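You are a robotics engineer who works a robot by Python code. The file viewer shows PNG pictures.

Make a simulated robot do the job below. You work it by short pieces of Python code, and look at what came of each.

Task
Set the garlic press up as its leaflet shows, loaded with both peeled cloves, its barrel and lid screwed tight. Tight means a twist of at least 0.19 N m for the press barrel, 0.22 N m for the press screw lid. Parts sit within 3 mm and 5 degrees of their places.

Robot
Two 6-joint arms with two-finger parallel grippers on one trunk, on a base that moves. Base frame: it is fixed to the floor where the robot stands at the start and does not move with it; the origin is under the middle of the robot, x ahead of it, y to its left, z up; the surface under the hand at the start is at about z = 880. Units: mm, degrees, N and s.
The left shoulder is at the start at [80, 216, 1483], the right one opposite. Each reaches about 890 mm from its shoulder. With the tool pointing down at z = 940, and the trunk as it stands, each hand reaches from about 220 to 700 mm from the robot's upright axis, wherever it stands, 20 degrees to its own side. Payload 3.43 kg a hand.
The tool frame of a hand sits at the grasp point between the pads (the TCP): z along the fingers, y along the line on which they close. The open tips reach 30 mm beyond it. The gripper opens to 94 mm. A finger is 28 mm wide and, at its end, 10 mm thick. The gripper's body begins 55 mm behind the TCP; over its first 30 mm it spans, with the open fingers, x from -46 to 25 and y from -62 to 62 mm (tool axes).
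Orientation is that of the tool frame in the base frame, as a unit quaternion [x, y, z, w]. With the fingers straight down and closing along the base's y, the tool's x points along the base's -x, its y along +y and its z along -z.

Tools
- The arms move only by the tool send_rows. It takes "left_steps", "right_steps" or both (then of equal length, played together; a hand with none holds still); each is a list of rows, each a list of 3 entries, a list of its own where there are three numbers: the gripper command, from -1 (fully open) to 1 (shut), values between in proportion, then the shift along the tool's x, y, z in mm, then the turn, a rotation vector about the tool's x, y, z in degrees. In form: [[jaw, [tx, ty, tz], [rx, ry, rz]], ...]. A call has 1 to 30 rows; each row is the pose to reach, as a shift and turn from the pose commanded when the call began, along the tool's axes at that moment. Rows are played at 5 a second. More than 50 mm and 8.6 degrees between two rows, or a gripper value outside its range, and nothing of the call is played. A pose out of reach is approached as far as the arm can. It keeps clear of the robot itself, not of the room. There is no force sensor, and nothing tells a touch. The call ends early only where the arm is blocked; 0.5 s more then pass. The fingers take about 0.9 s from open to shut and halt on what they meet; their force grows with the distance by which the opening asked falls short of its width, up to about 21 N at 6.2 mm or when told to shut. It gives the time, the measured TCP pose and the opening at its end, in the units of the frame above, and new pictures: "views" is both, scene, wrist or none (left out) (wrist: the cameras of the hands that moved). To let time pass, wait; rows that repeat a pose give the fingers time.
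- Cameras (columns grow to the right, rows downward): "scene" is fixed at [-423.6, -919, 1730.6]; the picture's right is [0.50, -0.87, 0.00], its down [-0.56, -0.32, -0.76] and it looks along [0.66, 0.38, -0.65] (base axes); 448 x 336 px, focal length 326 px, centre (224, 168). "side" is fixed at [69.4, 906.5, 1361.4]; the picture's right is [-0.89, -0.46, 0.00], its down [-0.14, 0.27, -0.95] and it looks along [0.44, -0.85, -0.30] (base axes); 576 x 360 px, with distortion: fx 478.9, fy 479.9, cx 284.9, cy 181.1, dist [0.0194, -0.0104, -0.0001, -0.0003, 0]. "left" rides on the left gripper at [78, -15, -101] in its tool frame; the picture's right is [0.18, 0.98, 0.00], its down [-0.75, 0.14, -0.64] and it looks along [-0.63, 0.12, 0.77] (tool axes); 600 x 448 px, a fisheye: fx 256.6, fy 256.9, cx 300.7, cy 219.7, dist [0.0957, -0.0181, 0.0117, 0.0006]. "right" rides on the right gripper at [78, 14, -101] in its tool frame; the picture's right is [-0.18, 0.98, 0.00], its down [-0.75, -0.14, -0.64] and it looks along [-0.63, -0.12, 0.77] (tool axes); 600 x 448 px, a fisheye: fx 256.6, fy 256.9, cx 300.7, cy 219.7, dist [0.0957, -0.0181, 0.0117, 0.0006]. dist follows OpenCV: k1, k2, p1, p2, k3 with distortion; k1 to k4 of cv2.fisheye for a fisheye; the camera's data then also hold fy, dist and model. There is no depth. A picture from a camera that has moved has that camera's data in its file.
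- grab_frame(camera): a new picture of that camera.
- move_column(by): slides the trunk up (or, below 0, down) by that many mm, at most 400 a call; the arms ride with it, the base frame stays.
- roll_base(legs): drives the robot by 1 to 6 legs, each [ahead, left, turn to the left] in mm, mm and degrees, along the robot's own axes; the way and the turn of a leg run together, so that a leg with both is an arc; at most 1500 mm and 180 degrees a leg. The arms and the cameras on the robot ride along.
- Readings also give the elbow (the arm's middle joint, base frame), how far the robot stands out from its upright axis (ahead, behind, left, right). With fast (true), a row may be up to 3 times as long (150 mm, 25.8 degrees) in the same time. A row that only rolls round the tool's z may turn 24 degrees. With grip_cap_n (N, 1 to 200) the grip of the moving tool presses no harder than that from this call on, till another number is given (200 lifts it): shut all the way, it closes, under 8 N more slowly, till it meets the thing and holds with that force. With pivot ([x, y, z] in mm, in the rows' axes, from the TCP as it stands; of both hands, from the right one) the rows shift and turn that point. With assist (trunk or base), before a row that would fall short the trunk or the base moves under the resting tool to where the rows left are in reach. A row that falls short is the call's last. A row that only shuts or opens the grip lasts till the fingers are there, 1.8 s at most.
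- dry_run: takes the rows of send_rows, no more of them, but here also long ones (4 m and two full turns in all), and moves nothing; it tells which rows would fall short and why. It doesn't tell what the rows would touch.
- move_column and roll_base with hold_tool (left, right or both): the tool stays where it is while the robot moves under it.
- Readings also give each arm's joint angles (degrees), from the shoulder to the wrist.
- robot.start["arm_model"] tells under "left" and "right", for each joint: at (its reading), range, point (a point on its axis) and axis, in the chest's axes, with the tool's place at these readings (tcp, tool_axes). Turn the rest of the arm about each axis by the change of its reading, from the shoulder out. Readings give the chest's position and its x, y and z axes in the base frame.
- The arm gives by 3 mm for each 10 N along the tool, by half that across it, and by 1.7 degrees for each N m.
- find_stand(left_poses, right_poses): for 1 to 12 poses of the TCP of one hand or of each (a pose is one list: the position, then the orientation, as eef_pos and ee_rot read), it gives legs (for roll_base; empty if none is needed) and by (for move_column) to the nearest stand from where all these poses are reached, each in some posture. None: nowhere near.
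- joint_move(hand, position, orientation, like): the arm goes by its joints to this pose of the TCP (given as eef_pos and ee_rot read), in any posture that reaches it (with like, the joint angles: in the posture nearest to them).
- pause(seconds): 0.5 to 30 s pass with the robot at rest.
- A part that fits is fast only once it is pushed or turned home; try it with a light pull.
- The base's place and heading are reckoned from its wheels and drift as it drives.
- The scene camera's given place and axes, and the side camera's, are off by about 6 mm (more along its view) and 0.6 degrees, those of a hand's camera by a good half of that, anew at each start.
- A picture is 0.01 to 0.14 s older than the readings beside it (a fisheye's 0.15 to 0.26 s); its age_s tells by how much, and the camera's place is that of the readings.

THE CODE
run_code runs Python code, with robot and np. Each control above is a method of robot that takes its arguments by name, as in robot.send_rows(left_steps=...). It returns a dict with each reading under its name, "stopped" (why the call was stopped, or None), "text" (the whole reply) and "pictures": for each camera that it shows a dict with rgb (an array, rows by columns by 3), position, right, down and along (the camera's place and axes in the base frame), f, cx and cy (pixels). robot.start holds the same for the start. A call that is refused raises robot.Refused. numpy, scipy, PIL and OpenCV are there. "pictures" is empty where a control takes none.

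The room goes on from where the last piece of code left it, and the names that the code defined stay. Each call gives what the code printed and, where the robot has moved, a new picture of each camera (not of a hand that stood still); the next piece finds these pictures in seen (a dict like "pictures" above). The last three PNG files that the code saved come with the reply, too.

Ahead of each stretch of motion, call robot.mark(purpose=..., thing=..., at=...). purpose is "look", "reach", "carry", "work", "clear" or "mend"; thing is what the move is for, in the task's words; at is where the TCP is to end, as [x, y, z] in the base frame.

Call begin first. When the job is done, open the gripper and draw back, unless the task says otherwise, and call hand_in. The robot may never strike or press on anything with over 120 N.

Request:
begin()

```text
The code runs in /workdir/runs/start0.
time_s: 0.0
left_eef_pos: [650.7, 457.4, 1173.7]
left_ee_rot: [0.0, 1.0, -0.001, -0.001]
left_finger_gap: 93.7
left_joint angles: [22.9, 53.0, 0.0, 59.0, 0.0, -112.0, -23.0]
left_elbow: [365.6, 335.1, 1292.6]
right_eef_pos: [353.2, -295.1, 1000.1]
right_ee_rot: [0.0, 1.0, -0.002, 0.0]
right_finger_gap: 93.8
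right_joint angles: [16.3, -9.5, 0.0, 121.8, 0.0, -112.2, -16.4]
right_elbow: [57.0, -209.6, 1119.9]
trunk travel left (down, up): [-814.0, 26.0]
robot x, y, heading: [0.2, 0.7, 0.2]
stands out: [702.0, 332.0, 520.0, 358.0]
chest position: [0.3, 0.4, 1481.5]
chest axes: [[1.0, 0.0, -0.0002], [0.0, 1.0, -0.0001], [0.0002, 0.0001, 1.0]]
at 0 s; pictures: scene, right, left, side
```

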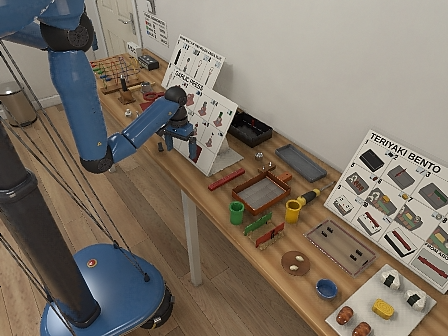

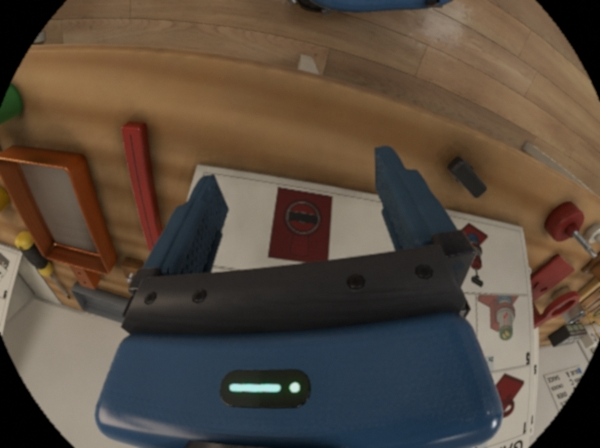

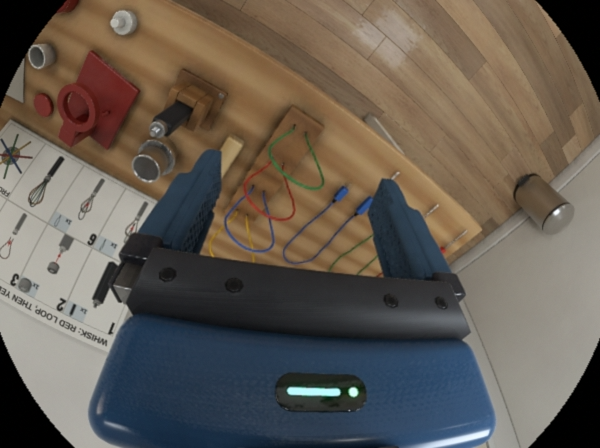

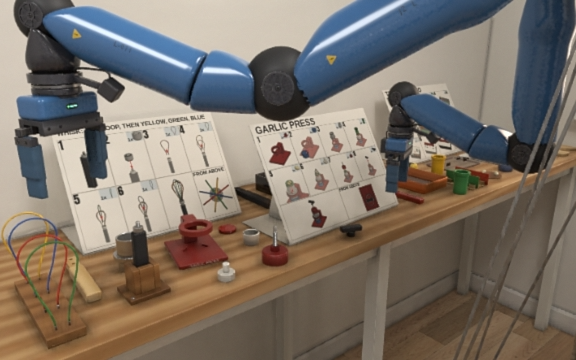

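```python
from PIL import Image
import cv2, json
print(robot.start.keys())
print(robot.start['text'])
print(robot.start['arm_model'])
P=robot.start['pictures']
for k,v in P.items():
    print(k,{a:(b if a!='rgb' else b.shape) for a,b in v.items()})
def crop(p,box,s,name):
    im=Image.fromarray(p['rgb'] if isinstance(p,dict) else p).crop(box)
    im=im.resize((int(im.width*s),int(im.height*s)),Image.LANCZOS); im.save(name)
crop(P['side'],(240,100,410,260),6,'a.png')
crop(P['side'],(90,190,380,320),4,'b.png')
crop(P['scene'],(110,50,280,200),6,'c.png')
```

```text
dict_keys(['stopped', 'text', 'time_s', 'left_eef_pos', 'left_ee_rot', 'left_finger_gap', 'left_joint angles', 'left_elbow', 'right_eef_pos', 'right_ee_rot', 'right_finger_gap', 'right_joint angles', 'right_elbow', 'trunk travel left (down, up)', 'robot x, y, heading', 'stands out', 'chest position', 'chest axes', 'pictures', 'arm_model'])
time_s: 0.0
left_eef_pos: [650.7, 457.4, 1173.7]
left_ee_rot: [0.0, 1.0, -0.001, -0.001]
left_finger_gap: 93.7
left_joint angles: [22.9, 53.0, 0.0, 59.0, 0.0, -112.0, -23.0]
left_elbow: [365.6, 335.1, 1292.6]
right_eef_pos: [353.2, -295.1, 1000.1]
right_ee_rot: [0.0, 1.0, -0.002, 0.0]
right_finger_gap: 93.8
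right_joint angles: [16.3, -9.5, 0.0, 121.8, 0.0, -112.2, -16.4]
right_elbow: [57.0, -209.6, 1119.9]
trunk travel left (down, up): [-814.0, 26.0]
robot x, y, heading: [0.2, 0.7, 0.2]
stands out: [702.0, 332.0, 520.0, 358.0]
chest position: [0.3, 0.4, 1481.5]
chest axes: [[1.0, 0.0, -0.0002], [0.0, 1.0, -0.0001], [0.0002, 0.0001, 1.0]]
{'left': {'at': [22.95, 53.01, 0.0, 58.99, -0.01, -111.97, -22.95], 'range': [[-107.0, 107.0], [-66.0, 124.0], [0.0, 0.0], [2.0, 147.0], [-164.0, 164.0], [-115.0, 115.0], [-172.0, 172.0]], 'point': [[79.6, 215.5, 102.1], [79.7, 215.6, 0.2], [159.7, 249.4, -65.2], [366.8, 337.1, -188.2], [466.3, 379.2, -184.4], [650.7, 457.3, -103.4], [650.7, 457.3, -173.4]], 'axis': [[-0.0002, -0.0001, 1.0], [0.3899, -0.9209, 0.0], [0.0, 0.0, 0.0], [0.3899, -0.9209, 0.0], [-0.8537, -0.3614, -0.3749], [0.3899, -0.9209, -0.0001], [-0.0007, -0.0004, 1.0]], 'slides': [False, False, False, False, False, False, False], 'tcp': [650.8, 457.4, -308.4], 'tool_axes': [[-1.0, 0.0001, -0.0007], [0.0001, 1.0, 0.0004], [0.0007, 0.0004, -1.0]]}, 'right': {'at': [16.33, -9.53, 0.0, 121.78, -0.05, -112.21, -16.36], 'range': [[-107.0, 107.0], [-66.0, 124.0], [0.0, 0.0], [2.0, 147.0], [-164.0, 164.0], [-115.0, 115.0], [-172.0, 172.0]], 'point': [[79.6, -215.7, 102.1], [79.7, -215.7, 0.2], [62.4, -210.6, -107.0], [57.2, -209.1, -363.4], [160.9, -239.5, -359.1], [352.7, -295.7, -277.3], [352.8, -295.7, -347.3]], 'axis': [[0.0002, 0.0001, -1.0], [-0.2811, -0.9597, -0.0001], [0.0, 0.0, 0.0], [-0.2811, -0.9597, -0.0001], [0.8881, -0.2602, 0.3789], [-0.2814, -0.9596, 0.0007], [0.0007, -0.0009, -1.0]], 'slides': [False, False, False, False, False, False, False], 'tcp': [352.9, -295.8, -482.3], 'tool_axes': [[-1.0, -0.0003, -0.0007], [-0.0003, 1.0, -0.0009], [0.0007, -0.0009, -1.0]]}}
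scene {'position': array([-423.6, -919. , 1730.6]), 'right': array([ 0.4962, -0.8682,  0.    ]), 'down': array([-0.5605, -0.3203, -0.7637]), 'along': array([ 0.663 ,  0.3789, -0.6456]), 'f': 326.1, 'cx': 224.0, 'cy': 168.0, 'age_s': 0.075, 'rgb': (336, 448, 3)}
right {'position': array([ 275.7, -280. , 1101.4]), 'right': array([ 1.838e-01,  9.830e-01, -9.000e-04]), 'down': array([ 0.7537, -0.1403,  0.6421]), 'along': array([ 0.6311, -0.1186, -0.7666]), 'f': 256.6, 'cx': 300.7, 'cy': 219.7, 'fy': 256.9, 'dist': array([ 0.0957, -0.0181,  0.0117,  0.0006]), 'model': 'fisheye', 'age_s': 0.222, 'rgb': (448, 600, 3)}
left {'position': array([ 574.2,  444.7, 1276.4]), 'right': array([-0.1841,  0.9829,  0.001 ]), 'down': array([0.7529, 0.1404, 0.643 ]), 'along': array([ 0.6319,  0.1192, -0.7659]), 'f': 256.6, 'cx': 300.7, 'cy': 219.7, 'fy': 256.9, 'dist': array([ 0.0957, -0.0181,  0.0117,  0.0006]), 'model': 'fisheye', 'age_s': 0.24, 'rgb': (448, 600, 3)}
side {'position': array([  69.4,  906.5, 1361.4]), 'right': array([-0.8894, -0.4571,  0.    ]), 'down': array([-0.1374,  0.2673, -0.9538]), 'along': array([ 0.436 , -0.8483, -0.3006]), 'f': 478.9, 'cx': 284.9, 'cy': 181.1, 'fy': 479.9, 'dist': array([ 0.0194, -0.0104, -0.0001, -0.0003,  0.    ]), 'model': 'radial', 'age_s': 0.116, 'rgb': (360, 576, 3)}
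at 0 s; pictures: a.png, b.png, c.png
```

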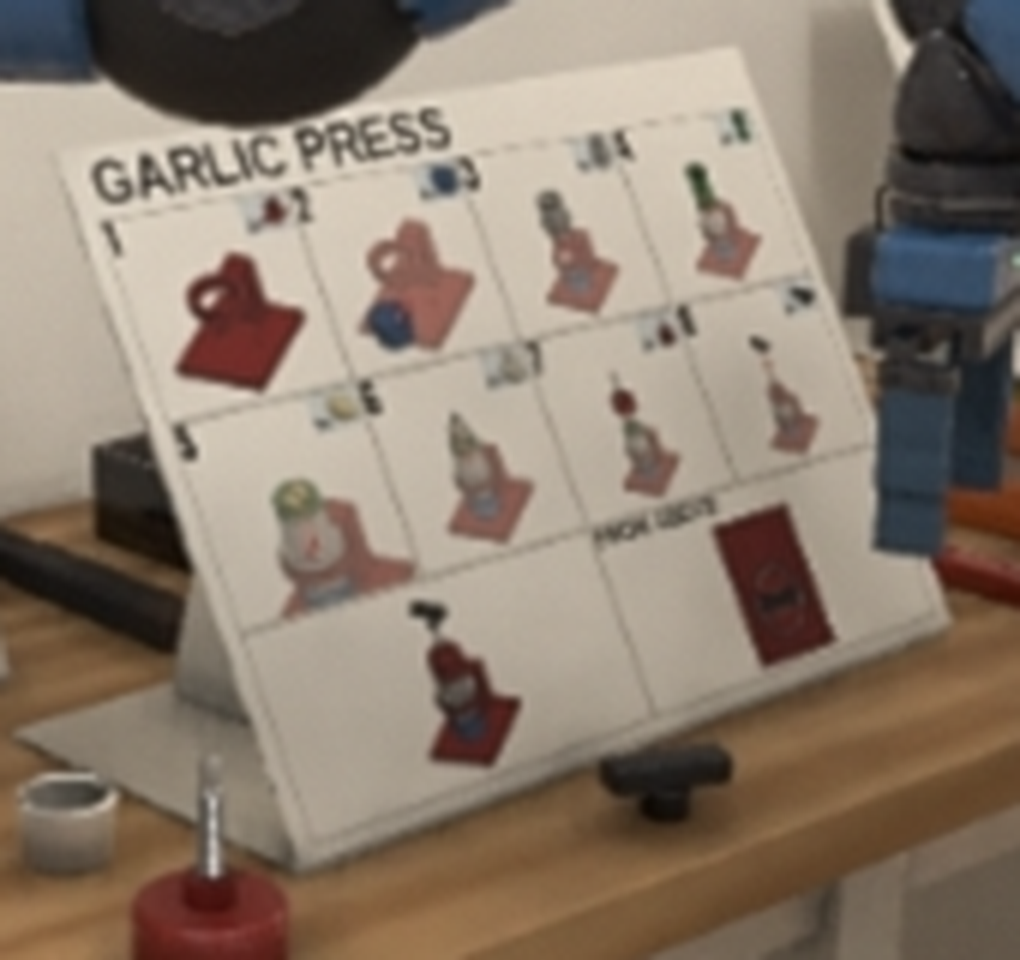

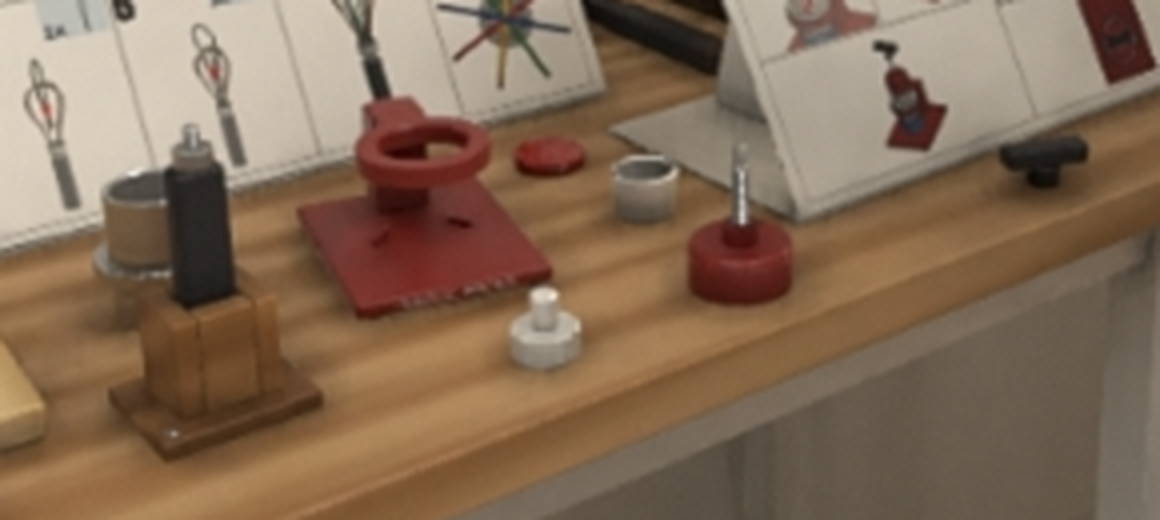

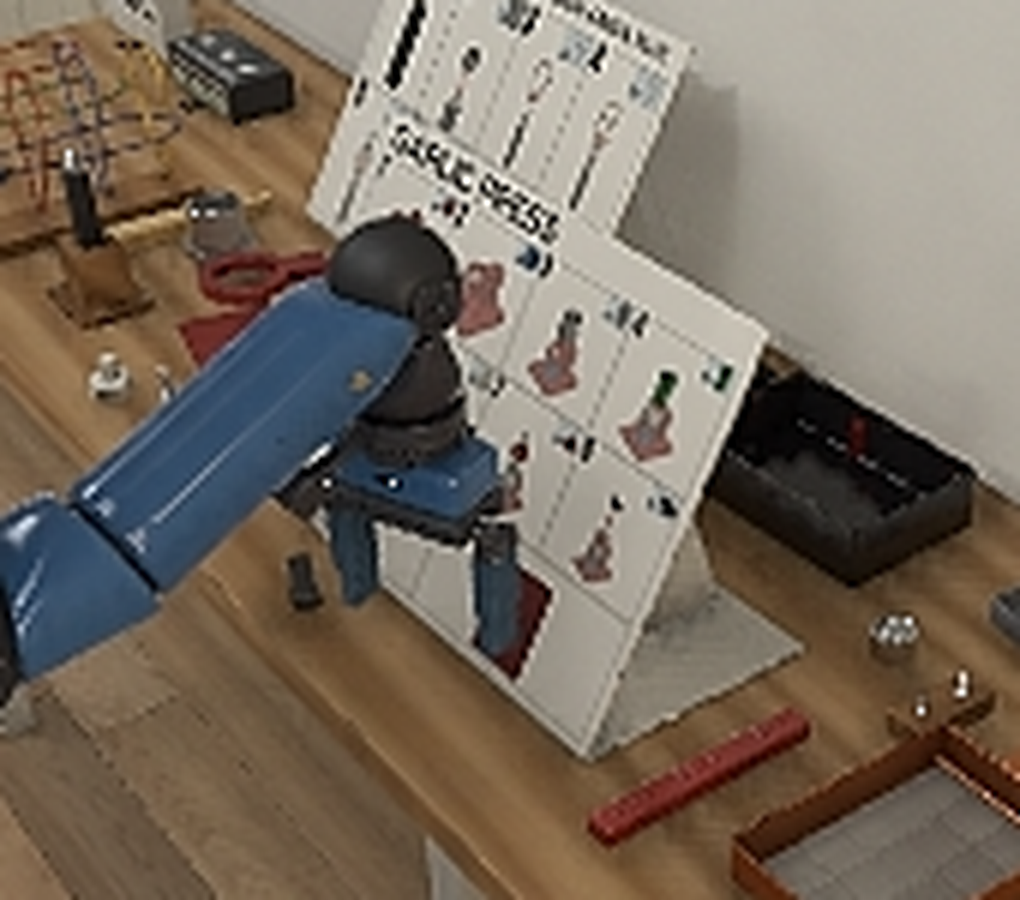

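```python
def avg(cam,n=8):
    fr=[robot.grab_frame(camera=cam)['pictures'][cam] for _ in range(n)]
    p=dict(fr[-1]); p['rgb']=np.clip(np.mean([f['rgb'].astype(float) for f in fr],0)+.5,0,255).astype(np.uint8)
    return p
S0={c:avg(c) for c in ['scene','side','left','right']}
crop(S0['scene'],(190,130,448,336),5,'a.png')
crop(S0['right'],(300,100,600,448),3.5,'b.png')
crop(S0['left'],(0,0,280,240),4.5,'c.png')
print(robot.grab_frame(camera='side')['text'])
```

```text
taken
at 0 s; pictures: a.png, b.png, c.png
```

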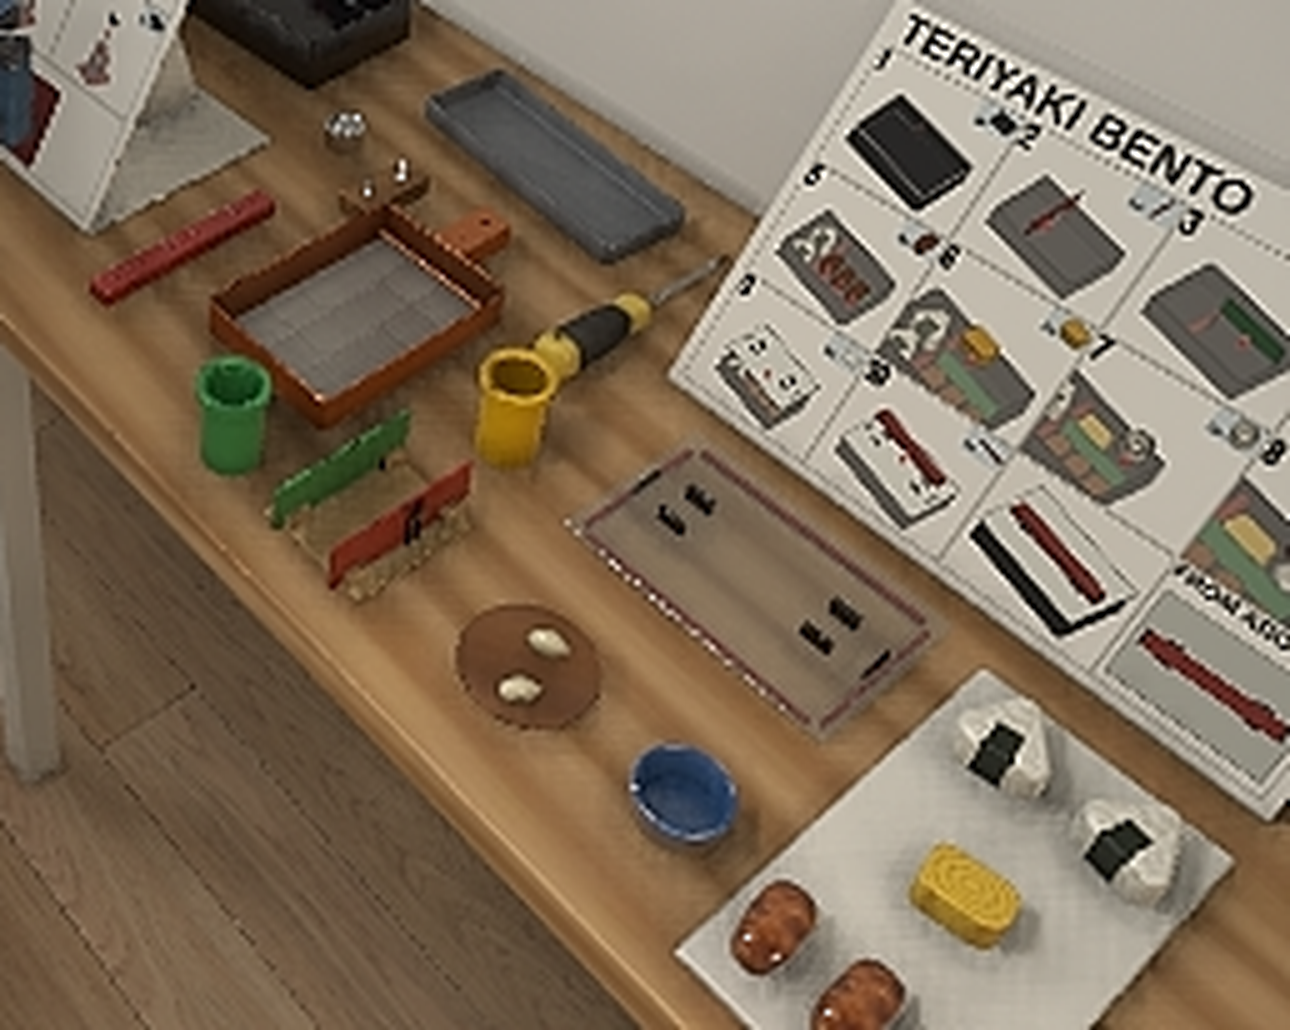

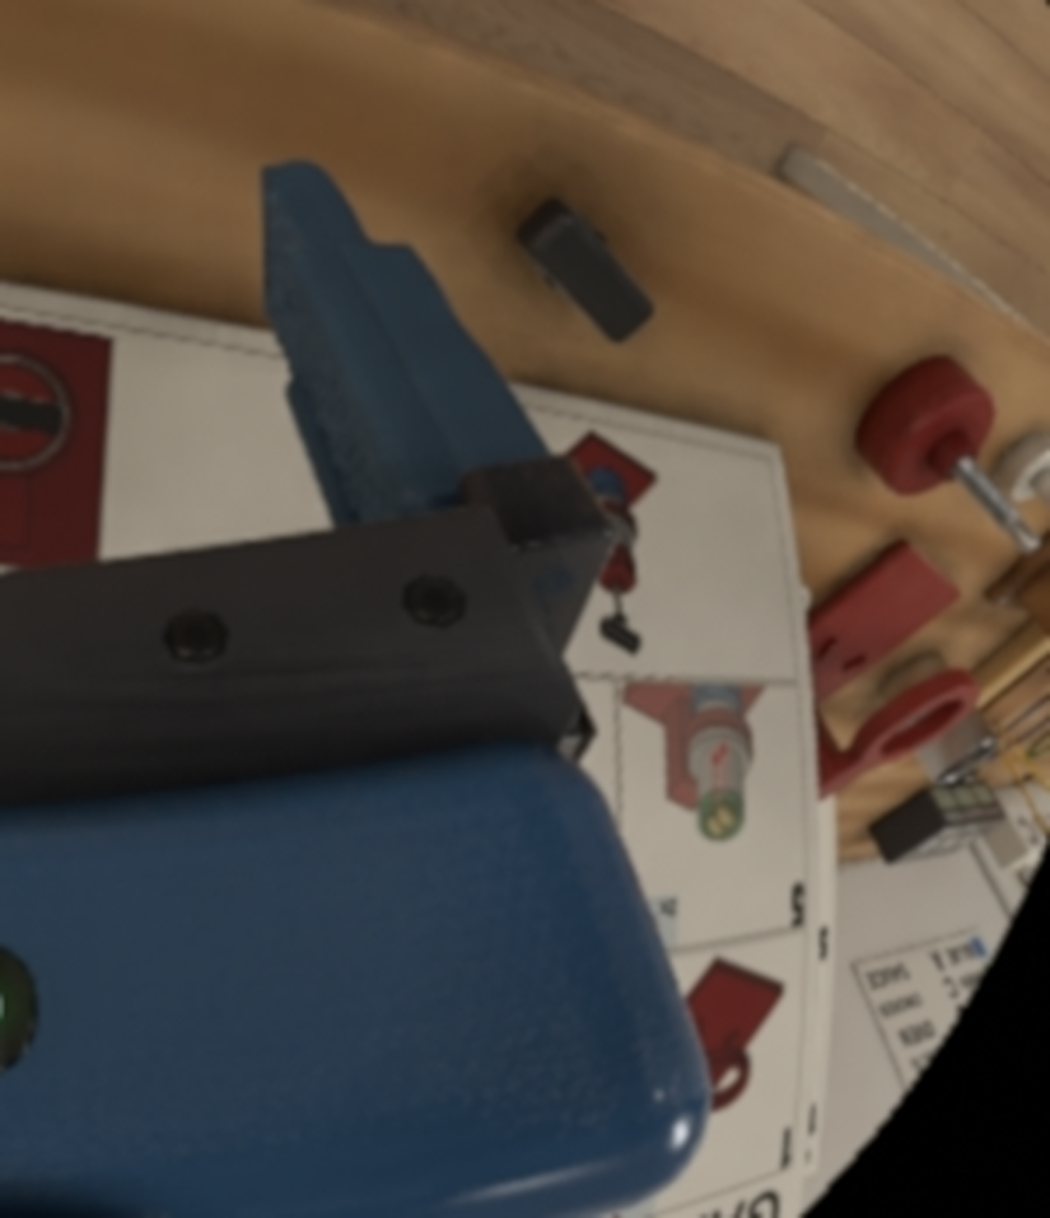

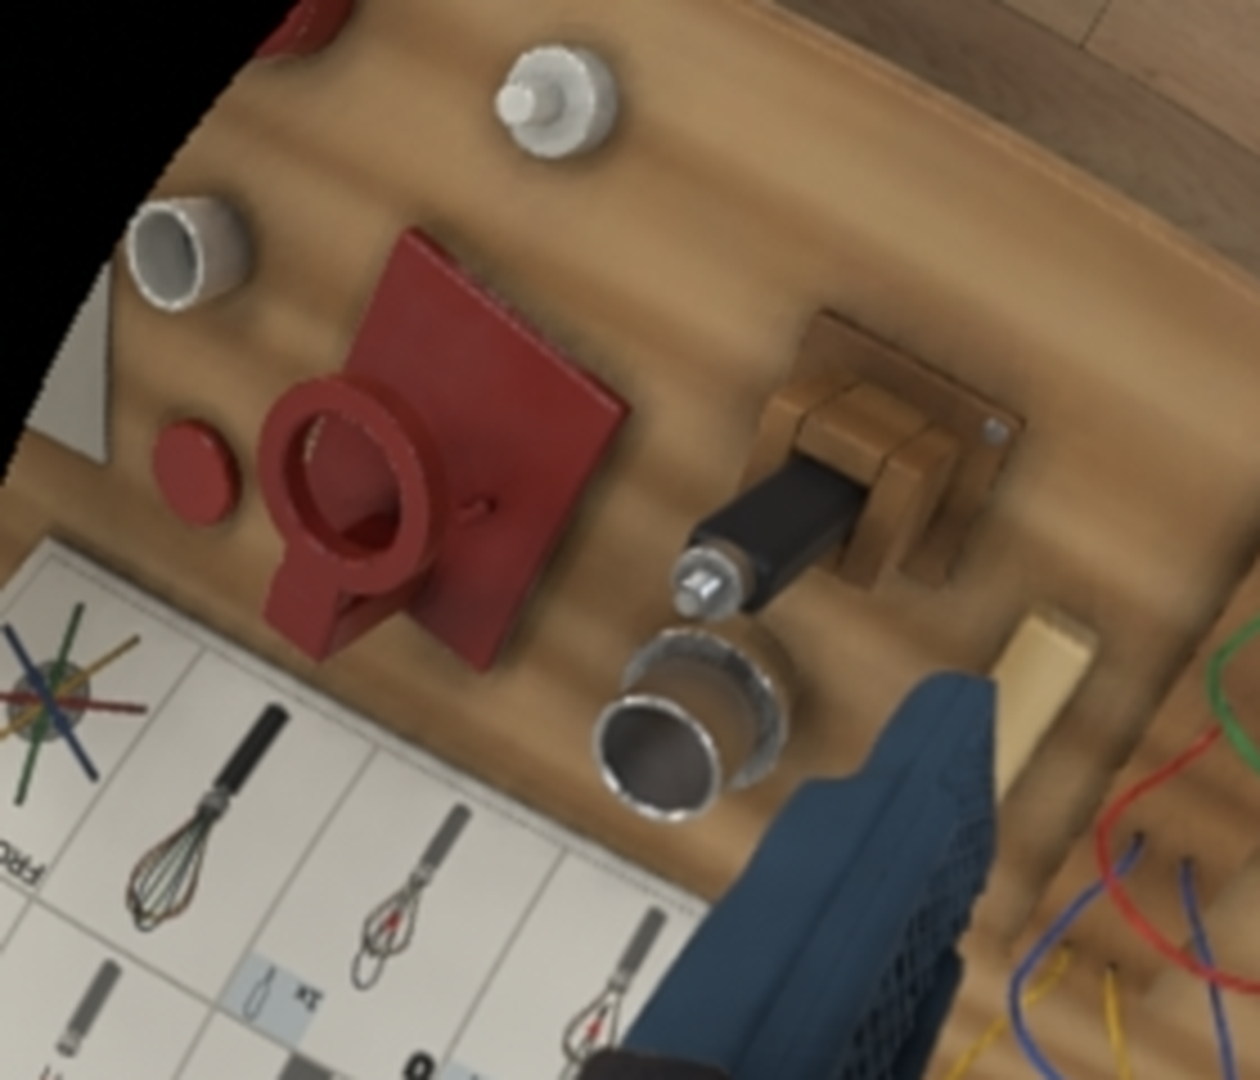

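```python
from scipy.spatial.transform import Rotation as Rot
from scipy.optimize import least_squares
np.set_printoptions(precision=1,suppress=True,linewidth=160)
def Kof(p): return np.array([[p['f'],0,p['cx']],[0,p.get('fy',p['f']),p['cy']],[0,0,1.]])
def Rof(p): return np.array([p['right'],p['down'],p['along']],float)
def ray(p,uv):
    uv=np.array(uv,float).reshape(-1,1,2); K=Kof(p)
    m=p.get('model')
    if m=='fisheye':
        d=p['dist']; xy=(uv.reshape(-1,2)-[p['cx'],p['cy']])/[K[0,0],K[1,1]]
        td=np.linalg.norm(xy,axis=1); t=td.copy()
        for _ in range(20):
            f=t*(1+d[0]*t**2+d[1]*t**4+d[2]*t**6+d[3]*t**8)-td
            t-=f/(1+3*d[0]*t**2+5*d[1]*t**4+7*d[2]*t**6+9*d[3]*t**8)
        v=np.c_[xy/np.maximum(td,1e-9)[:,None]*np.sin(t)[:,None],np.cos(t)]
    else:
        n=cv2.undistortPoints(uv,K,np.array(p['dist'],float) if m else None).reshape(-1,2)
        v=np.c_[n,np.ones(len(n))]
    v=v@Rof(p); v/=np.linalg.norm(v,axis=1)[:,None]
    return v if len(v)>1 else v[0]
def proj(p,X):
    X=np.array(X,float).reshape(-1,3); c=(X-p['position'])@Rof(p).T; K=Kof(p); m=p.get('model')
    if m=='fisheye':
        d=p['dist']; r=np.linalg.norm(c[:,:2],axis=1); t=np.arctan2(r,c[:,2])
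        td=t*(1+d[0]*t**2+d[1]*t**4+d[2]*t**6+d[3]*t**8)
        xy=c[:,:2]/np.maximum(r,1e-9)[:,None]*td[:,None]
    else:
        xy=c[:,:2]/c[:,2:]
        if m:
            d=p['dist']; r2=(xy**2).sum(1); x,y=xy.T
            k=1+d[0]*r2+d[1]*r2**2
            xy=np.c_[x*k+2*d[2]*x*y+d[3]*(r2+2*x*x), y*k+d[2]*(r2+2*y*y)+2*d[3]*x*y]
    uv=xy*[K[0,0],K[1,1]]+[p['cx'],p['cy']]
    return uv if len(uv)>1 else uv[0]
def onz(p,uv,z):
    v=ray(p,uv); o=p['position']
    if v.ndim==1: return o+v*(z-o[2])/v[2]
    return o+v*((z-o[2])/v[:,2])[:,None]
def tri(obs):
    A=np.zeros((3,3));b=np.zeros(3);L=[]
    for p,uv in obs:
        v=ray(p,uv);M=np.eye(3)-np.outer(v,v);A+=M;b+=M@p['position'];L.append((M,p['position']))
    X=np.linalg.solve(A,b)
    return X,np.array([np.linalg.norm(M@(X-o)) for M,o in L])
def cp(x,y,box,s): return (box[0]+(x+.5)/s-.5,box[1]+(y+.5)/s-.5)
sc=lambda x,y:cp(x,y,(190,130),5)
sd=lambda x,y:cp(x,y,(90,190),4)
lf=lambda x,y:cp(x,y,(0,0),4.5)
rt=lambda x,y:cp(x,y,(300,100),3.5)
sc2=lambda x,y:cp(x,y,(110,50),6)
print('plunger top',tri([(S0['side'],sd(544,293)),(S0['left'],lf(515,104)),(S0['scene'],sc2(108,360))]))
print('stand corner FR',tri([(S0['side'],sd(551,270)),(S0['left'],lf(412,229)),(S0['right'],rt(905,541))]))
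print('stand corner FL',tri([(S0['side'],sd(361,308)),(S0['left'],lf(628,407)),(S0['right'],rt(958,592))]))
print('stand corner BL',tri([(S0['side'],sd(297,207)),(S0['left'],lf(484,669))]))
print('ring',tri([(S0['side'],sd(424,143)),(S0['left'],lf(343,484)),(S0['scene'],sc2(250,268))]))
print('barrel top',tri([(S0['side'],sd(146,185)),(S0['left'],lf(658,757)),(S0['scene'],sc2(212,205))]))
print('spindle top',tri([(S0['side'],sd(740,146)),(S0['right'],rt(1032,545))]))
print('handle top',tri([(S0['side'],sd(1044,146)),(S0['right'],rt(590,280)),(S0['scene'],sc2(302,572))]))
print('whisk top',tri([(S0['side'],sd(191,127)),(S0['left'],lf(692,600)),(S0['scene'],sc2(70,152))]))
for n,uv,z in [('green base',sc(232,452),880),('green top',sc(233,380),940),('yellow base',sc(508,445),880),('clove1',sc(547,641),890),('clove2',sc(519,688),890),('cup',sc(684,792),900),('edge',sc(0,320),880),('edge',sc(705,1029),880),('leaflet R',sc(90,230),880),('bento leaflet',sc(668,380),880),('bento leaflet',sc(1275,818),880)]:
    print(n,onz(S0['scene'],uv,z))
for n,uv,z in [('edge',lf(740,0),880),('edge',lf(1260,290),880),('whisk leaflet',lf(50,538),880),('whisk leaflet',lf(710,905),880)]:
    print(n,onz(S0['left'],uv,z))
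print('leaflet L',onz(S0['right'],rt(778,447),880), onz(S0['right'],(197,165),880))
print('leaflet top',tri([(S0['side'],cp(740,47,(240,100),6)),(S0['scene'],sc2(768,328))]),tri([(S0['side'],cp(57,152,(240,100),6)),(S0['scene'],sc2(388,108))]))
```

```text
plunger top (array([572. , 191.6, 915.5]), array([2.3, 5.9, 6. ]))
stand corner FR (array([617.6, 117.8, 884.1]), array([2.7, 2. , 1.6]))
stand corner FL (array([681. , 202.9, 885.6]), array([3.1, 3. , 0.8]))
stand corner BL (array([789. , 125.2, 891.4]), array([0.9, 0.9]))
ring (array([687.2, 135.6, 956.2]), array([2.6, 2.2, 1. ]))
barrel top (array([774.9, 247.4, 956. ]), array([1.2, 5. , 6.1]))
spindle top (array([524.8,  68.4, 959.1]), array([0.4, 0.4]))
handle top (array([ 419.9, -130. ,  904.7]), array([1.8, 7.9, 7.6]))
whisk top (array([ 681.8,  307.4, 1027.8]), array([1.7, 6.3, 5.9]))
green base [ 232.5 -591.   880. ]
green top [ 241.2 -585.5  940. ]
yellow base [ 331.5 -751.7  880. ]
clove1 [ 188.  -829.6  890. ]
clove2 [ 149.1 -826.4  890. ]
cup [ 125.5 -929.4  900. ]
edge [ 259.5 -382.1  880. ]
edge [  17.  -975.8  880. ]
leaflet R [ 377.7 -386.8  880. ]
bento leaflet [ 445.2 -828.7  880. ]
bento leaflet [  286.3 -1219.3   880. ]
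edge [546.9 248.4 880. ]
edge [622.7 423.7 880. ]
whisk leaflet [ 743.5 -137.7  880. ]
whisk leaflet [905.2 208.6 880. ]
leaflet L [529.7  -6.9 880. ] [ 369.1 -403.   880. ]
leaflet top (array([ 507.4, -442.9, 1146.5]), array([1.4, 1.4])) (array([ 657. ,  -51.6, 1147.1]), array([0.1, 0.1]))
at 0 s; pictures: none, as the robot has not moved
```

```python
def planeview(p,O,ex,ey,w,h,s):
    xs,ys=np.meshgrid(np.arange(int(w*s))/s,np.arange(int(h*s))/s)
    X=O+xs[...,None]*np.array(ex)+ys[...,None]*np.array(ey)
    uv=proj(p,X.reshape(-1,3)).reshape(xs.shape+(2,)).astype(np.float32)
    return cv2.remap(p['rgb'],uv[...,0],uv[...,1],cv2.INTER_CUBIC)
TL=np.array([657,-51.6,1147.]);TR=np.array([507.4,-442.9,1146.5]);BL=np.array([529.7,-6.9,881])
ex=(TR-TL)/np.linalg.norm(TR-TL); ey=BL-TL; ey-=ex*(ey@ex); H=np.linalg.norm(ey); ey/=H
print(np.linalg.norm(TR-TL),H)
for c,n in [('side','a.png'),('scene','b.png'),('right','c.png')]:
    Image.fromarray(planeview(S0[c],TL-ex*15-ey*10,ex,ey,450,325,3)).save(n)
```

```text
418.922546540527 298.23343724047544
at 0 s; pictures: a.png, b.png, c.png
```

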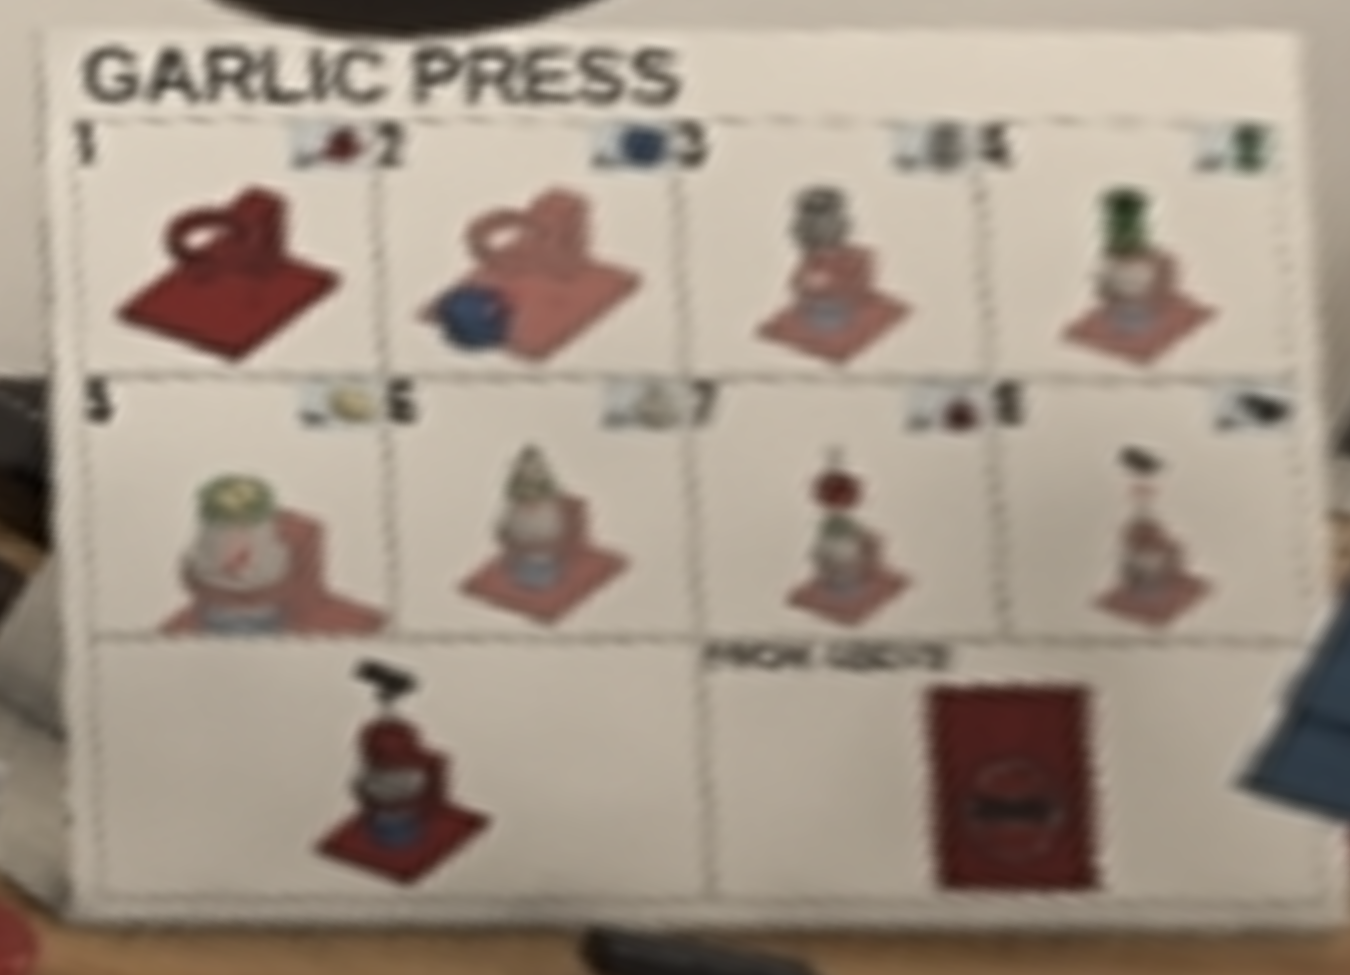

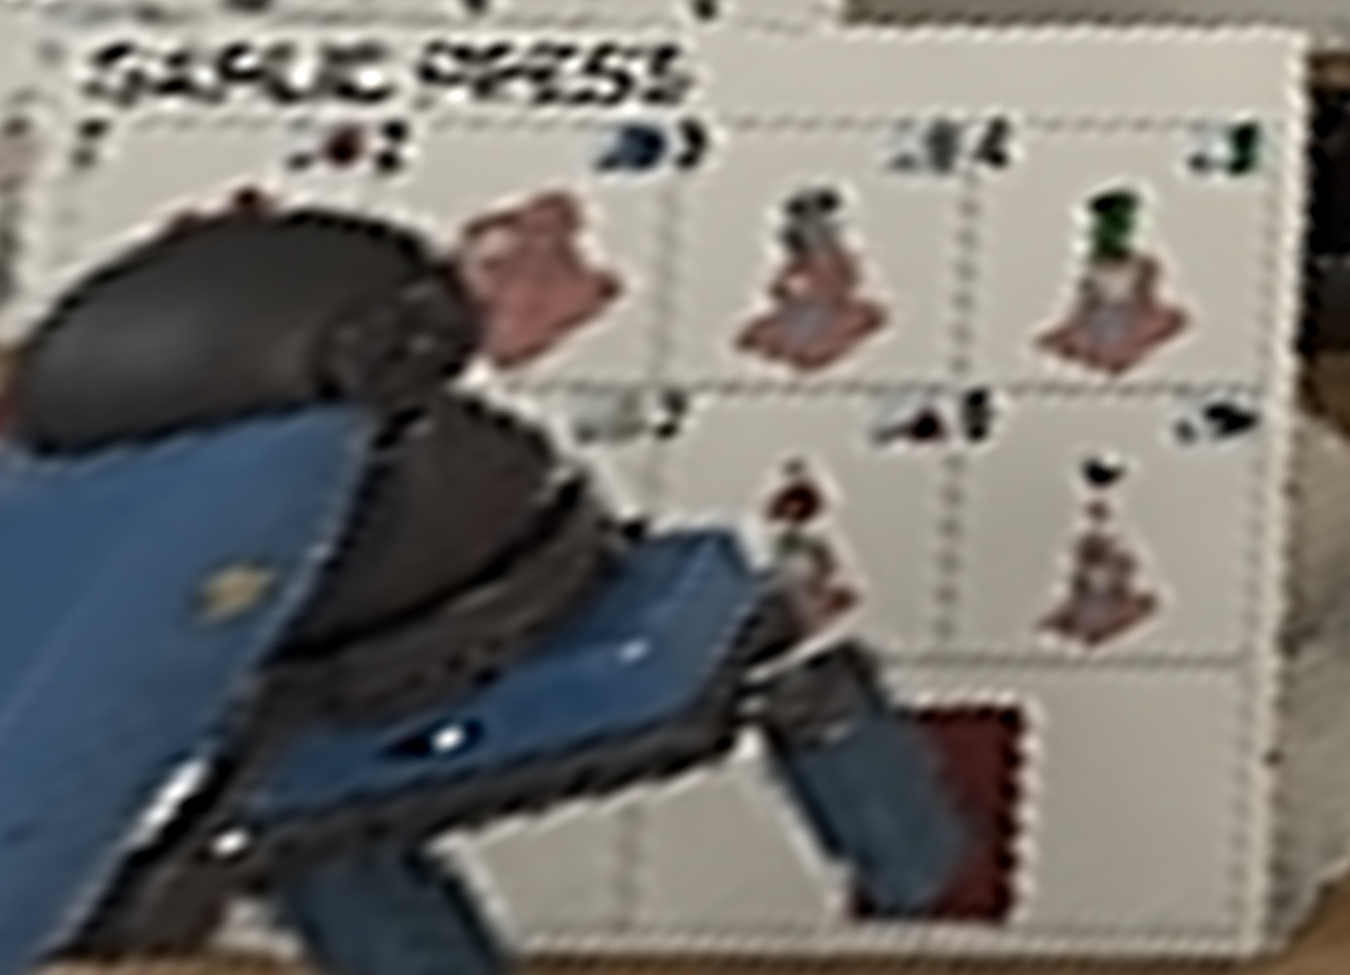

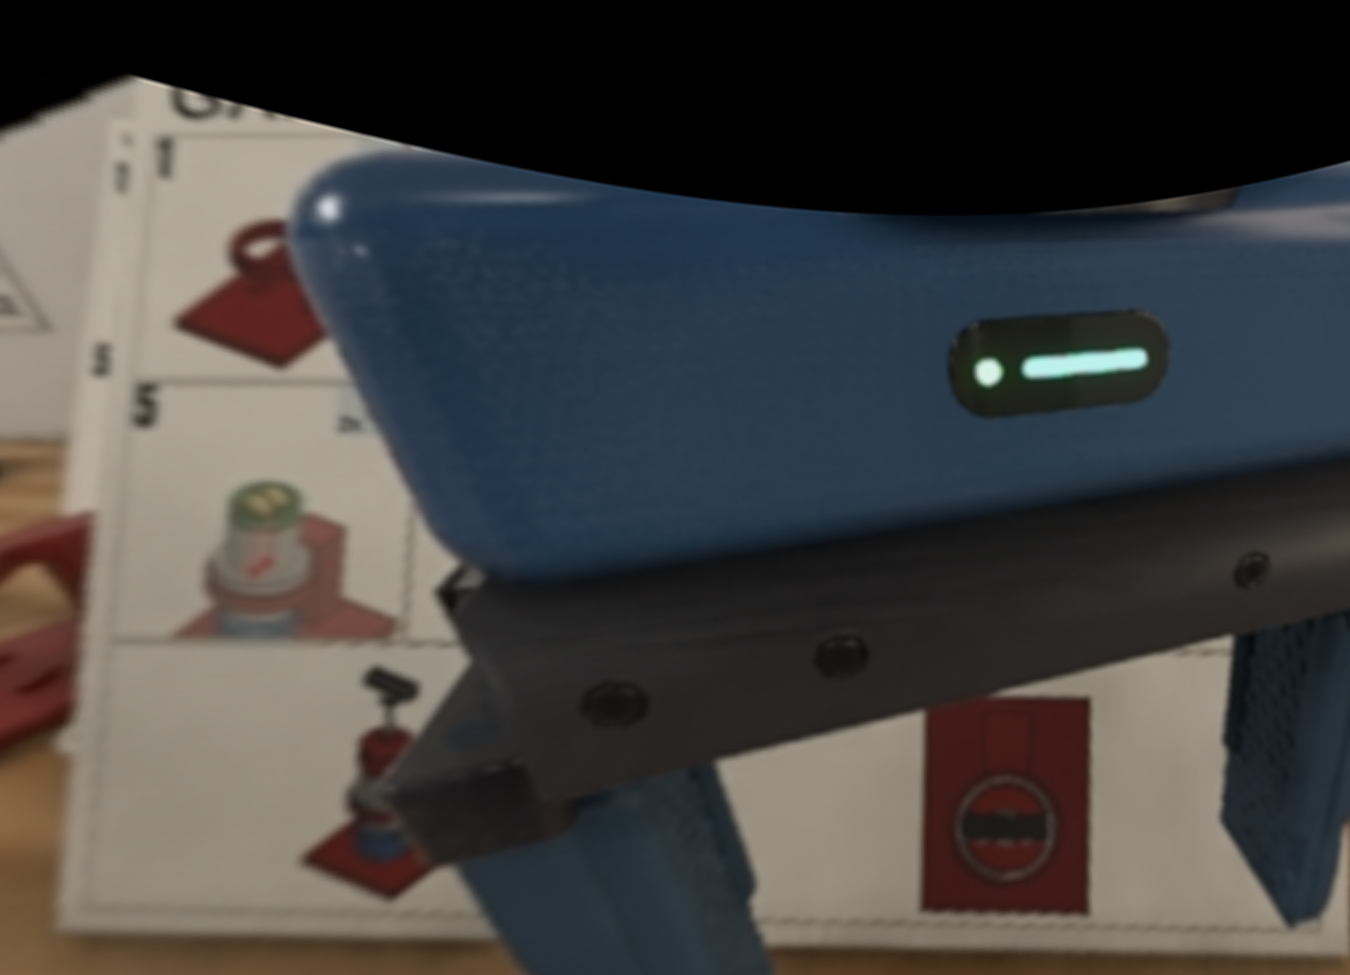

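```python
AM=robot.start['arm_model']
def fk(hand,q,full=False):
    m=AM[hand]; R=np.eye(3); t=np.zeros(3); pts=[]
    for i in range(7):
        p=np.array(m['point'][i]); pts.append(R@p+t)
        a=np.array(m['axis'][i],float)
        if np.linalg.norm(a)<.5: continue
        Ri=Rot.from_rotvec(a/np.linalg.norm(a)*np.radians(q[i]-m['at'][i])).as_matrix()
        t=R@(p-Ri@p)+t; R=R@Ri
    X=R@np.array(m['tcp'])+t; RR=R@np.array(m['tool_axes']).T
    return (X,RR,pts) if full else (X,RR)
idx=[0,1,3,4,5,6]
def ik(hand,X,R,q0,base):
    # base=(x,y,heading,chest z)
    Rb=Rot.from_euler('z',base[2],degrees=True).as_matrix()
    Xc=Rb.T@(np.array(X)-[base[0],base[1],base[3]]); Rc=Rb.T@R
    def f(z):
        q=np.zeros(7); q[idx]=z; x,r=fk(hand,q)
        return np.r_[x-Xc,Rot.from_matrix(r@Rc.T).as_rotvec()*300]
    s=least_squares(f,np.array(q0,float)[idx]); q=np.zeros(7); q[idx]=s.x
    rg=np.array(AM[hand]['range']); mar=np.minimum(q-rg[:,0],rg[:,1]-q)[idx].min()
    return q,np.linalg.norm(s.fun),mar
def Rz(a): return Rot.from_euler('z',a,degrees=True).as_matrix()
def Ry(a): return Rot.from_euler('y',a,degrees=True).as_matrix()
RD=np.diag([-1.,1,-1])
def ori(yaw,tilt=0,head=0):
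    # fingers down, yawed; then leaned so that fingers point toward heading 'head'
    return Rz(head)@Ry(-tilt)@Rz(-head)@Rz(yaw)@RD
TH=-23.4
def T(u,v,z=0): return Rz(TH)@np.array([u,v,z],float)
def uv(X): return Rz(-TH)@np.array(X,float)
q0=robot.start['right_joint angles']
for cz in [1481,1505]:
  print('chest',cz)
  for z in [910,950,1000,1050,1100,1150]:
    print(z,[ (r,int(ik('right',[80+r,-216,z],RD,q0,(0,0,0,cz))[0][5]),int(ik('right',[80+r,-216,z],RD,q0,(0,0,0,cz))[1])) for r in [200,250,300,350,400,450,500,550,600]])
```

```text
chest 1481
910 [(200, -92, 0), (250, -95, 0), (300, -96, 0), (350, -96, 0), (400, -94, 0), (450, -91, 0), (500, -87, 0), (550, -78, 0), (600, -63, 16)]
950 [(200, -99, 0), (250, -102, 0), (300, -103, 0), (350, -103, 0), (400, -101, 0), (450, -99, 0), (500, -94, 0), (550, -88, 0), (600, -71, 0)]
1000 [(200, -109, 0), (250, -111, 0), (300, -112, 0), (350, -112, 0), (400, -110, 0), (450, -107, 0), (500, -103, 0), (550, -97, 0), (600, -87, 0)]
1050 [(200, -119, 0), (250, -121, 0), (300, -122, 0), (350, -121, 0), (400, -119, 0), (450, -116, 0), (500, -111, 0), (550, -106, 0), (600, -97, 0)]
1100 [(200, -131, 0), (250, -132, 0), (300, -132, 0), (350, -130, 0), (400, -127, 0), (450, -124, 0), (500, -119, 0), (550, -113, 0), (600, -105, 0)]
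1150 [(200, -144, 0), (250, -144, 0), (300, -142, 0), (350, -139, 0), (400, -136, 0), (450, -131, 0), (500, -126, 0), (550, -120, 0), (600, -112, 0)]
chest 1505
910 [(200, -88, 0), (250, -90, 0), (300, -91, 0), (350, -91, 0), (400, -90, 0), (450, -87, 0), (500, -82, 0), (550, -71, 0), (600, -60, 27)]
950 [(200, -95, 0), (250, -97, 0), (300, -99, 0), (350, -98, 0), (400, -97, 0), (450, -94, 0), (500, -90, 0), (550, -82, 0), (600, -65, 9)]
1000 [(200, -104, 0), (250, -107, 0), (300, -108, 0), (350, -107, 0), (400, -106, 0), (450, -103, 0), (500, -99, 0), (550, -93, 0), (600, -81, 0)]
1050 [(200, -114, 0), (250, -116, 0), (300, -117, 0), (350, -116, 0), (400, -115, 0), (450, -112, 0), (500, -107, 0), (550, -102, 0), (600, -93, 0)]
1100 [(200, -125, 0), (250, -127, 0), (300, -127, 0), (350, -126, 0), (400, -123, 0), (450, -120, 0), (500, -115, 0), (550, -110, 0), (600, -102, 0)]
1150 [(200, -138, 0), (250, -138, 0), (300, -137, 0), (350, -135, 0), (400, -132, 0), (450, -128, 0), (500, -123, 0), (550, -117, 0), (600, -109, 0)]
at 0 s; pictures: none, as the robot has not moved
```

```python
ST=dict(robot.start)
def upd(r):
    for k,v in r.items():
        if k not in('pictures','text'): ST[k]=v
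    return r
def base(): 
    c=ST['chest position']; ax=ST['chest axes']
    return (c[0],c[1],np.degrees(np.arctan2(ax[0][1],ax[0][0])),c[2])
def p2R(p): return Rot.from_rotvec(np.radians([p[4],p[5],0])).as_matrix()@Rz(p[3])@RD
def cur(hand):
    X=np.array(ST[hand+'_eef_pos'],float); R=Rot.from_quat(ST[hand+'_ee_rot']).as_matrix()
    z=R[:,2]; ax=np.cross([0,0,-1],z); s=np.linalg.norm(ax); ang=np.arctan2(s,-z[2]); rv=ax/s*ang if s>1e-9 else np.zeros(3)
    M=Rot.from_rotvec(-rv).as_matrix()@R@RD; yaw=np.degrees(np.arctan2(M[1,0],M[0,0]))
    q=ST[hand+'_joint angles']; est=base()[2]+(q[0]+q[6])*(1 if hand=='left' else -1)
    yaw+=360*np.round((est-yaw)/360)
    return np.r_[X,yaw,np.degrees(rv[:2])]
def pose(X,yaw,tilt=0,head=0):
    return np.r_[X,yaw,tilt*np.sin(np.radians(head)),-tilt*np.cos(np.radians(head))]
def jaw(gap): return float(np.clip(1-2*gap/94,-1,1))
JAW={'left':-1.,'right':-1.}
def dense(wps,blend=40):
    W=[np.array(w,float) for w in wps]; out=[W[0]]
    wt=np.array([1,1,1,4,4,4,0.0]); bl=blend if hasattr(blend,'__len__') else [blend]*len(W)
    def seg(a,b):
        for t in np.linspace(0,1,60)[1:]: out.append(a+(b-a)*t)
    for i in range(1,len(W)-1):
        l1=np.linalg.norm((W[i]-W[i-1])*wt);l2=np.linalg.norm((W[i+1]-W[i])*wt)
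        a=W[i]+(W[i-1]-W[i])*min(.5,bl[i-1]/max(l1,1e-6)); b=W[i]+(W[i+1]-W[i])*min(.5,bl[i-1]/max(l2,1e-6))
        seg(out[-1],a)
        for t in np.linspace(0,1,30)[1:]: out.append((1-t)**2*a+2*t*(1-t)*W[i]+t*t*b)
    seg(out[-1],W[-1]); return np.array(out)
def timed(D,v=35,w=8,n=None,ramp=2.0):
    Rs=Rot.from_matrix([p2R(d) for d in D])
    ds=np.maximum(np.linalg.norm(np.diff(D[:,:3],axis=0),axis=1)/v,np.degrees((Rs[:-1].inv()*Rs[1:]).magnitude())/w)+1e-9
    s=np.r_[0,np.cumsum(ds)]; N=n or max(2,int(np.ceil(s[-1]+ramp)))
    t=np.linspace(0,N,N*20+1); vel=np.clip(np.minimum(t,N-t)/min(ramp,N/2),0,1); c=np.r_[0,np.cumsum((vel[1:]+vel[:-1])/2)]; c=c/c[-1]*s[-1]
    return np.array([np.interp(c[20::20],s,D[:,k]) for k in range(D.shape[1])]).T
def plan(hand,wps,v=35,w=8,blend=40,n=None,start=None):
    s=np.r_[cur(hand) if start is None else start,JAW[hand]]; W=[s]
    for p in wps: W.append(np.r_[p,W[-1][6]] if len(p)==6 else np.array(p,float))
    return timed(dense(W,blend),v,w,n)
def torows(ref,Pp):
    R0=p2R(ref); rows=[]; prev=np.zeros(3)
    for p in Pp:
        rv=Rot.from_matrix(R0.T@p2R(p)).as_rotvec(degrees=True); a=np.linalg.norm(rv)
        if a>1e-6:
            alt=rv*(a-360)/a
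            if np.linalg.norm(alt-prev)<np.linalg.norm(rv-prev): rv=alt
        prev=rv
        rows.append([float(np.clip(p[6],-1,1)),[round(float(x),2) for x in R0.T@(p[:3]-ref[:3])],[round(float(x),3) for x in rv]])
    return rows
def check(hand,Pp,b=None,q=None,show=True):
    q=ST[hand+'_joint angles'] if q is None else q; b=b or base(); worst=(1e9,None,None); err=0
    for i,p in enumerate(Pp):
        q,e,m=ik(hand,p[:3],p2R(p),q,b); err=max(err,e)
        if m<worst[0]: worst=(round(m,1),i,q)
    if show: print(hand,len(Pp),'rows; ik err',round(err,1),'least margin',worst,'end',q)
    return q
def go(views=None,cap=None,**plans):
    n=max(len(p) for p in plans.values()); refs={h:cur(h) for h in plans}
    plans={h:np.vstack([p]+[p[-1:]]*(n-len(p))) for h,p in plans.items()}
    k=int(np.ceil(n/30)); cuts=np.linspace(0,n,k+1).round().astype(int)
    for a,b in zip(cuts[:-1],cuts[1:]):
        kw={h+'_steps':torows(refs[h],p[a:b]) for h,p in plans.items()}
        if cap: kw['grip_cap_n']=cap
        r=upd(robot.send_rows(**kw))
        for h,p in plans.items(): refs[h]=p[b-1][:6]; JAW[h]=float(p[b-1][6])
        if r['stopped']: print('STOPPED',r['text']); break
    for h,p in plans.items(): print(h,'at',cur(h),'err',np.round(cur(h)-p[-1][:6],2),'gap',ST[h+'_finger_gap'],'t',ST['time_s'],'chest z',base()[3])
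    return r
def dry(**plans):
    print(robot.dry_run(**{h+'_steps':torows(cur(h),p[:30]) for h,p in plans.items()})['text'])
print(cur('left'),cur('right'),ST['left_ee_rot'])
PL=plan('left',[pose([520,300,1090],0,14,0),pose([400,70,1030],0,8,0)],blend=120)
check('left',PL); dry(left=PL)
print(onz(S0['scene'],(195,284),0),uv(onz(S0['scene'],(195,284),0)))
```

```text
[ 650.7  457.4 1173.7    0.    -0.1    0.1] [ 353.2 -295.1 1000.1    0.    -0.2    0. ] [0.0, 1.0, -0.001, -0.001]
left 16 rows; ik err 0.0 least margin (np.float64(-1.6), 3, array([  19. ,   32.7,    0. ,   90.1,    2.4, -116.6,  -17.8])) end [ -26.6   -1.5    0.   119.1   -3.8 -110.4   25.1]
left hand would fall short: row 3, 4, 5 (row 3: joint 5 at its end (1 is at the shoulder); short by 12.0 mm and 1.0 degrees; another posture of the arm reaches the last pose; with assist the robot looks for a place from which the rows are in reach)
[ 367.9 -273.4    0. ] [ 446.2 -104.8    0. ]
at 0 s; pictures: scene, side
```

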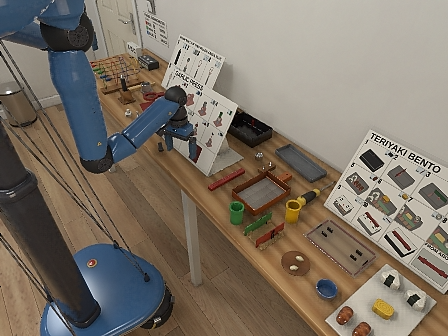

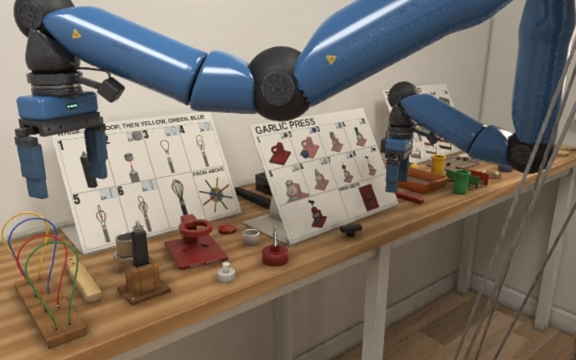

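```python
PL=plan('left',[pose([535,235,1060],-8,22,-10)])
check('left',PL)
robot.mark(purpose='reach',thing='sieve basket',at=[400,70,1030])
go(left=PL)
L1=avg('left',6)
crop(L1,(0,0,600,448),2.2,'a.png')
```

```text
left 10 rows; ik err 0.0 least margin (np.float64(0.6), 2, array([  19.9,   39.8,    0. ,   79.3,    3.1, -114.4,  -20.5])) end [  4.9   7.7   0.  111.4   5.6 -97.8 -11.1]
left at [ 536.   234.9 1058.5   -7.9   -3.7  -21.9] err [ 1.  -0.1 -1.5  0.1  0.1 -0.3] gap 93.7 t 2.5 chest z 1481.5
at 2 s; pictures: scene, left, side, a.png
```

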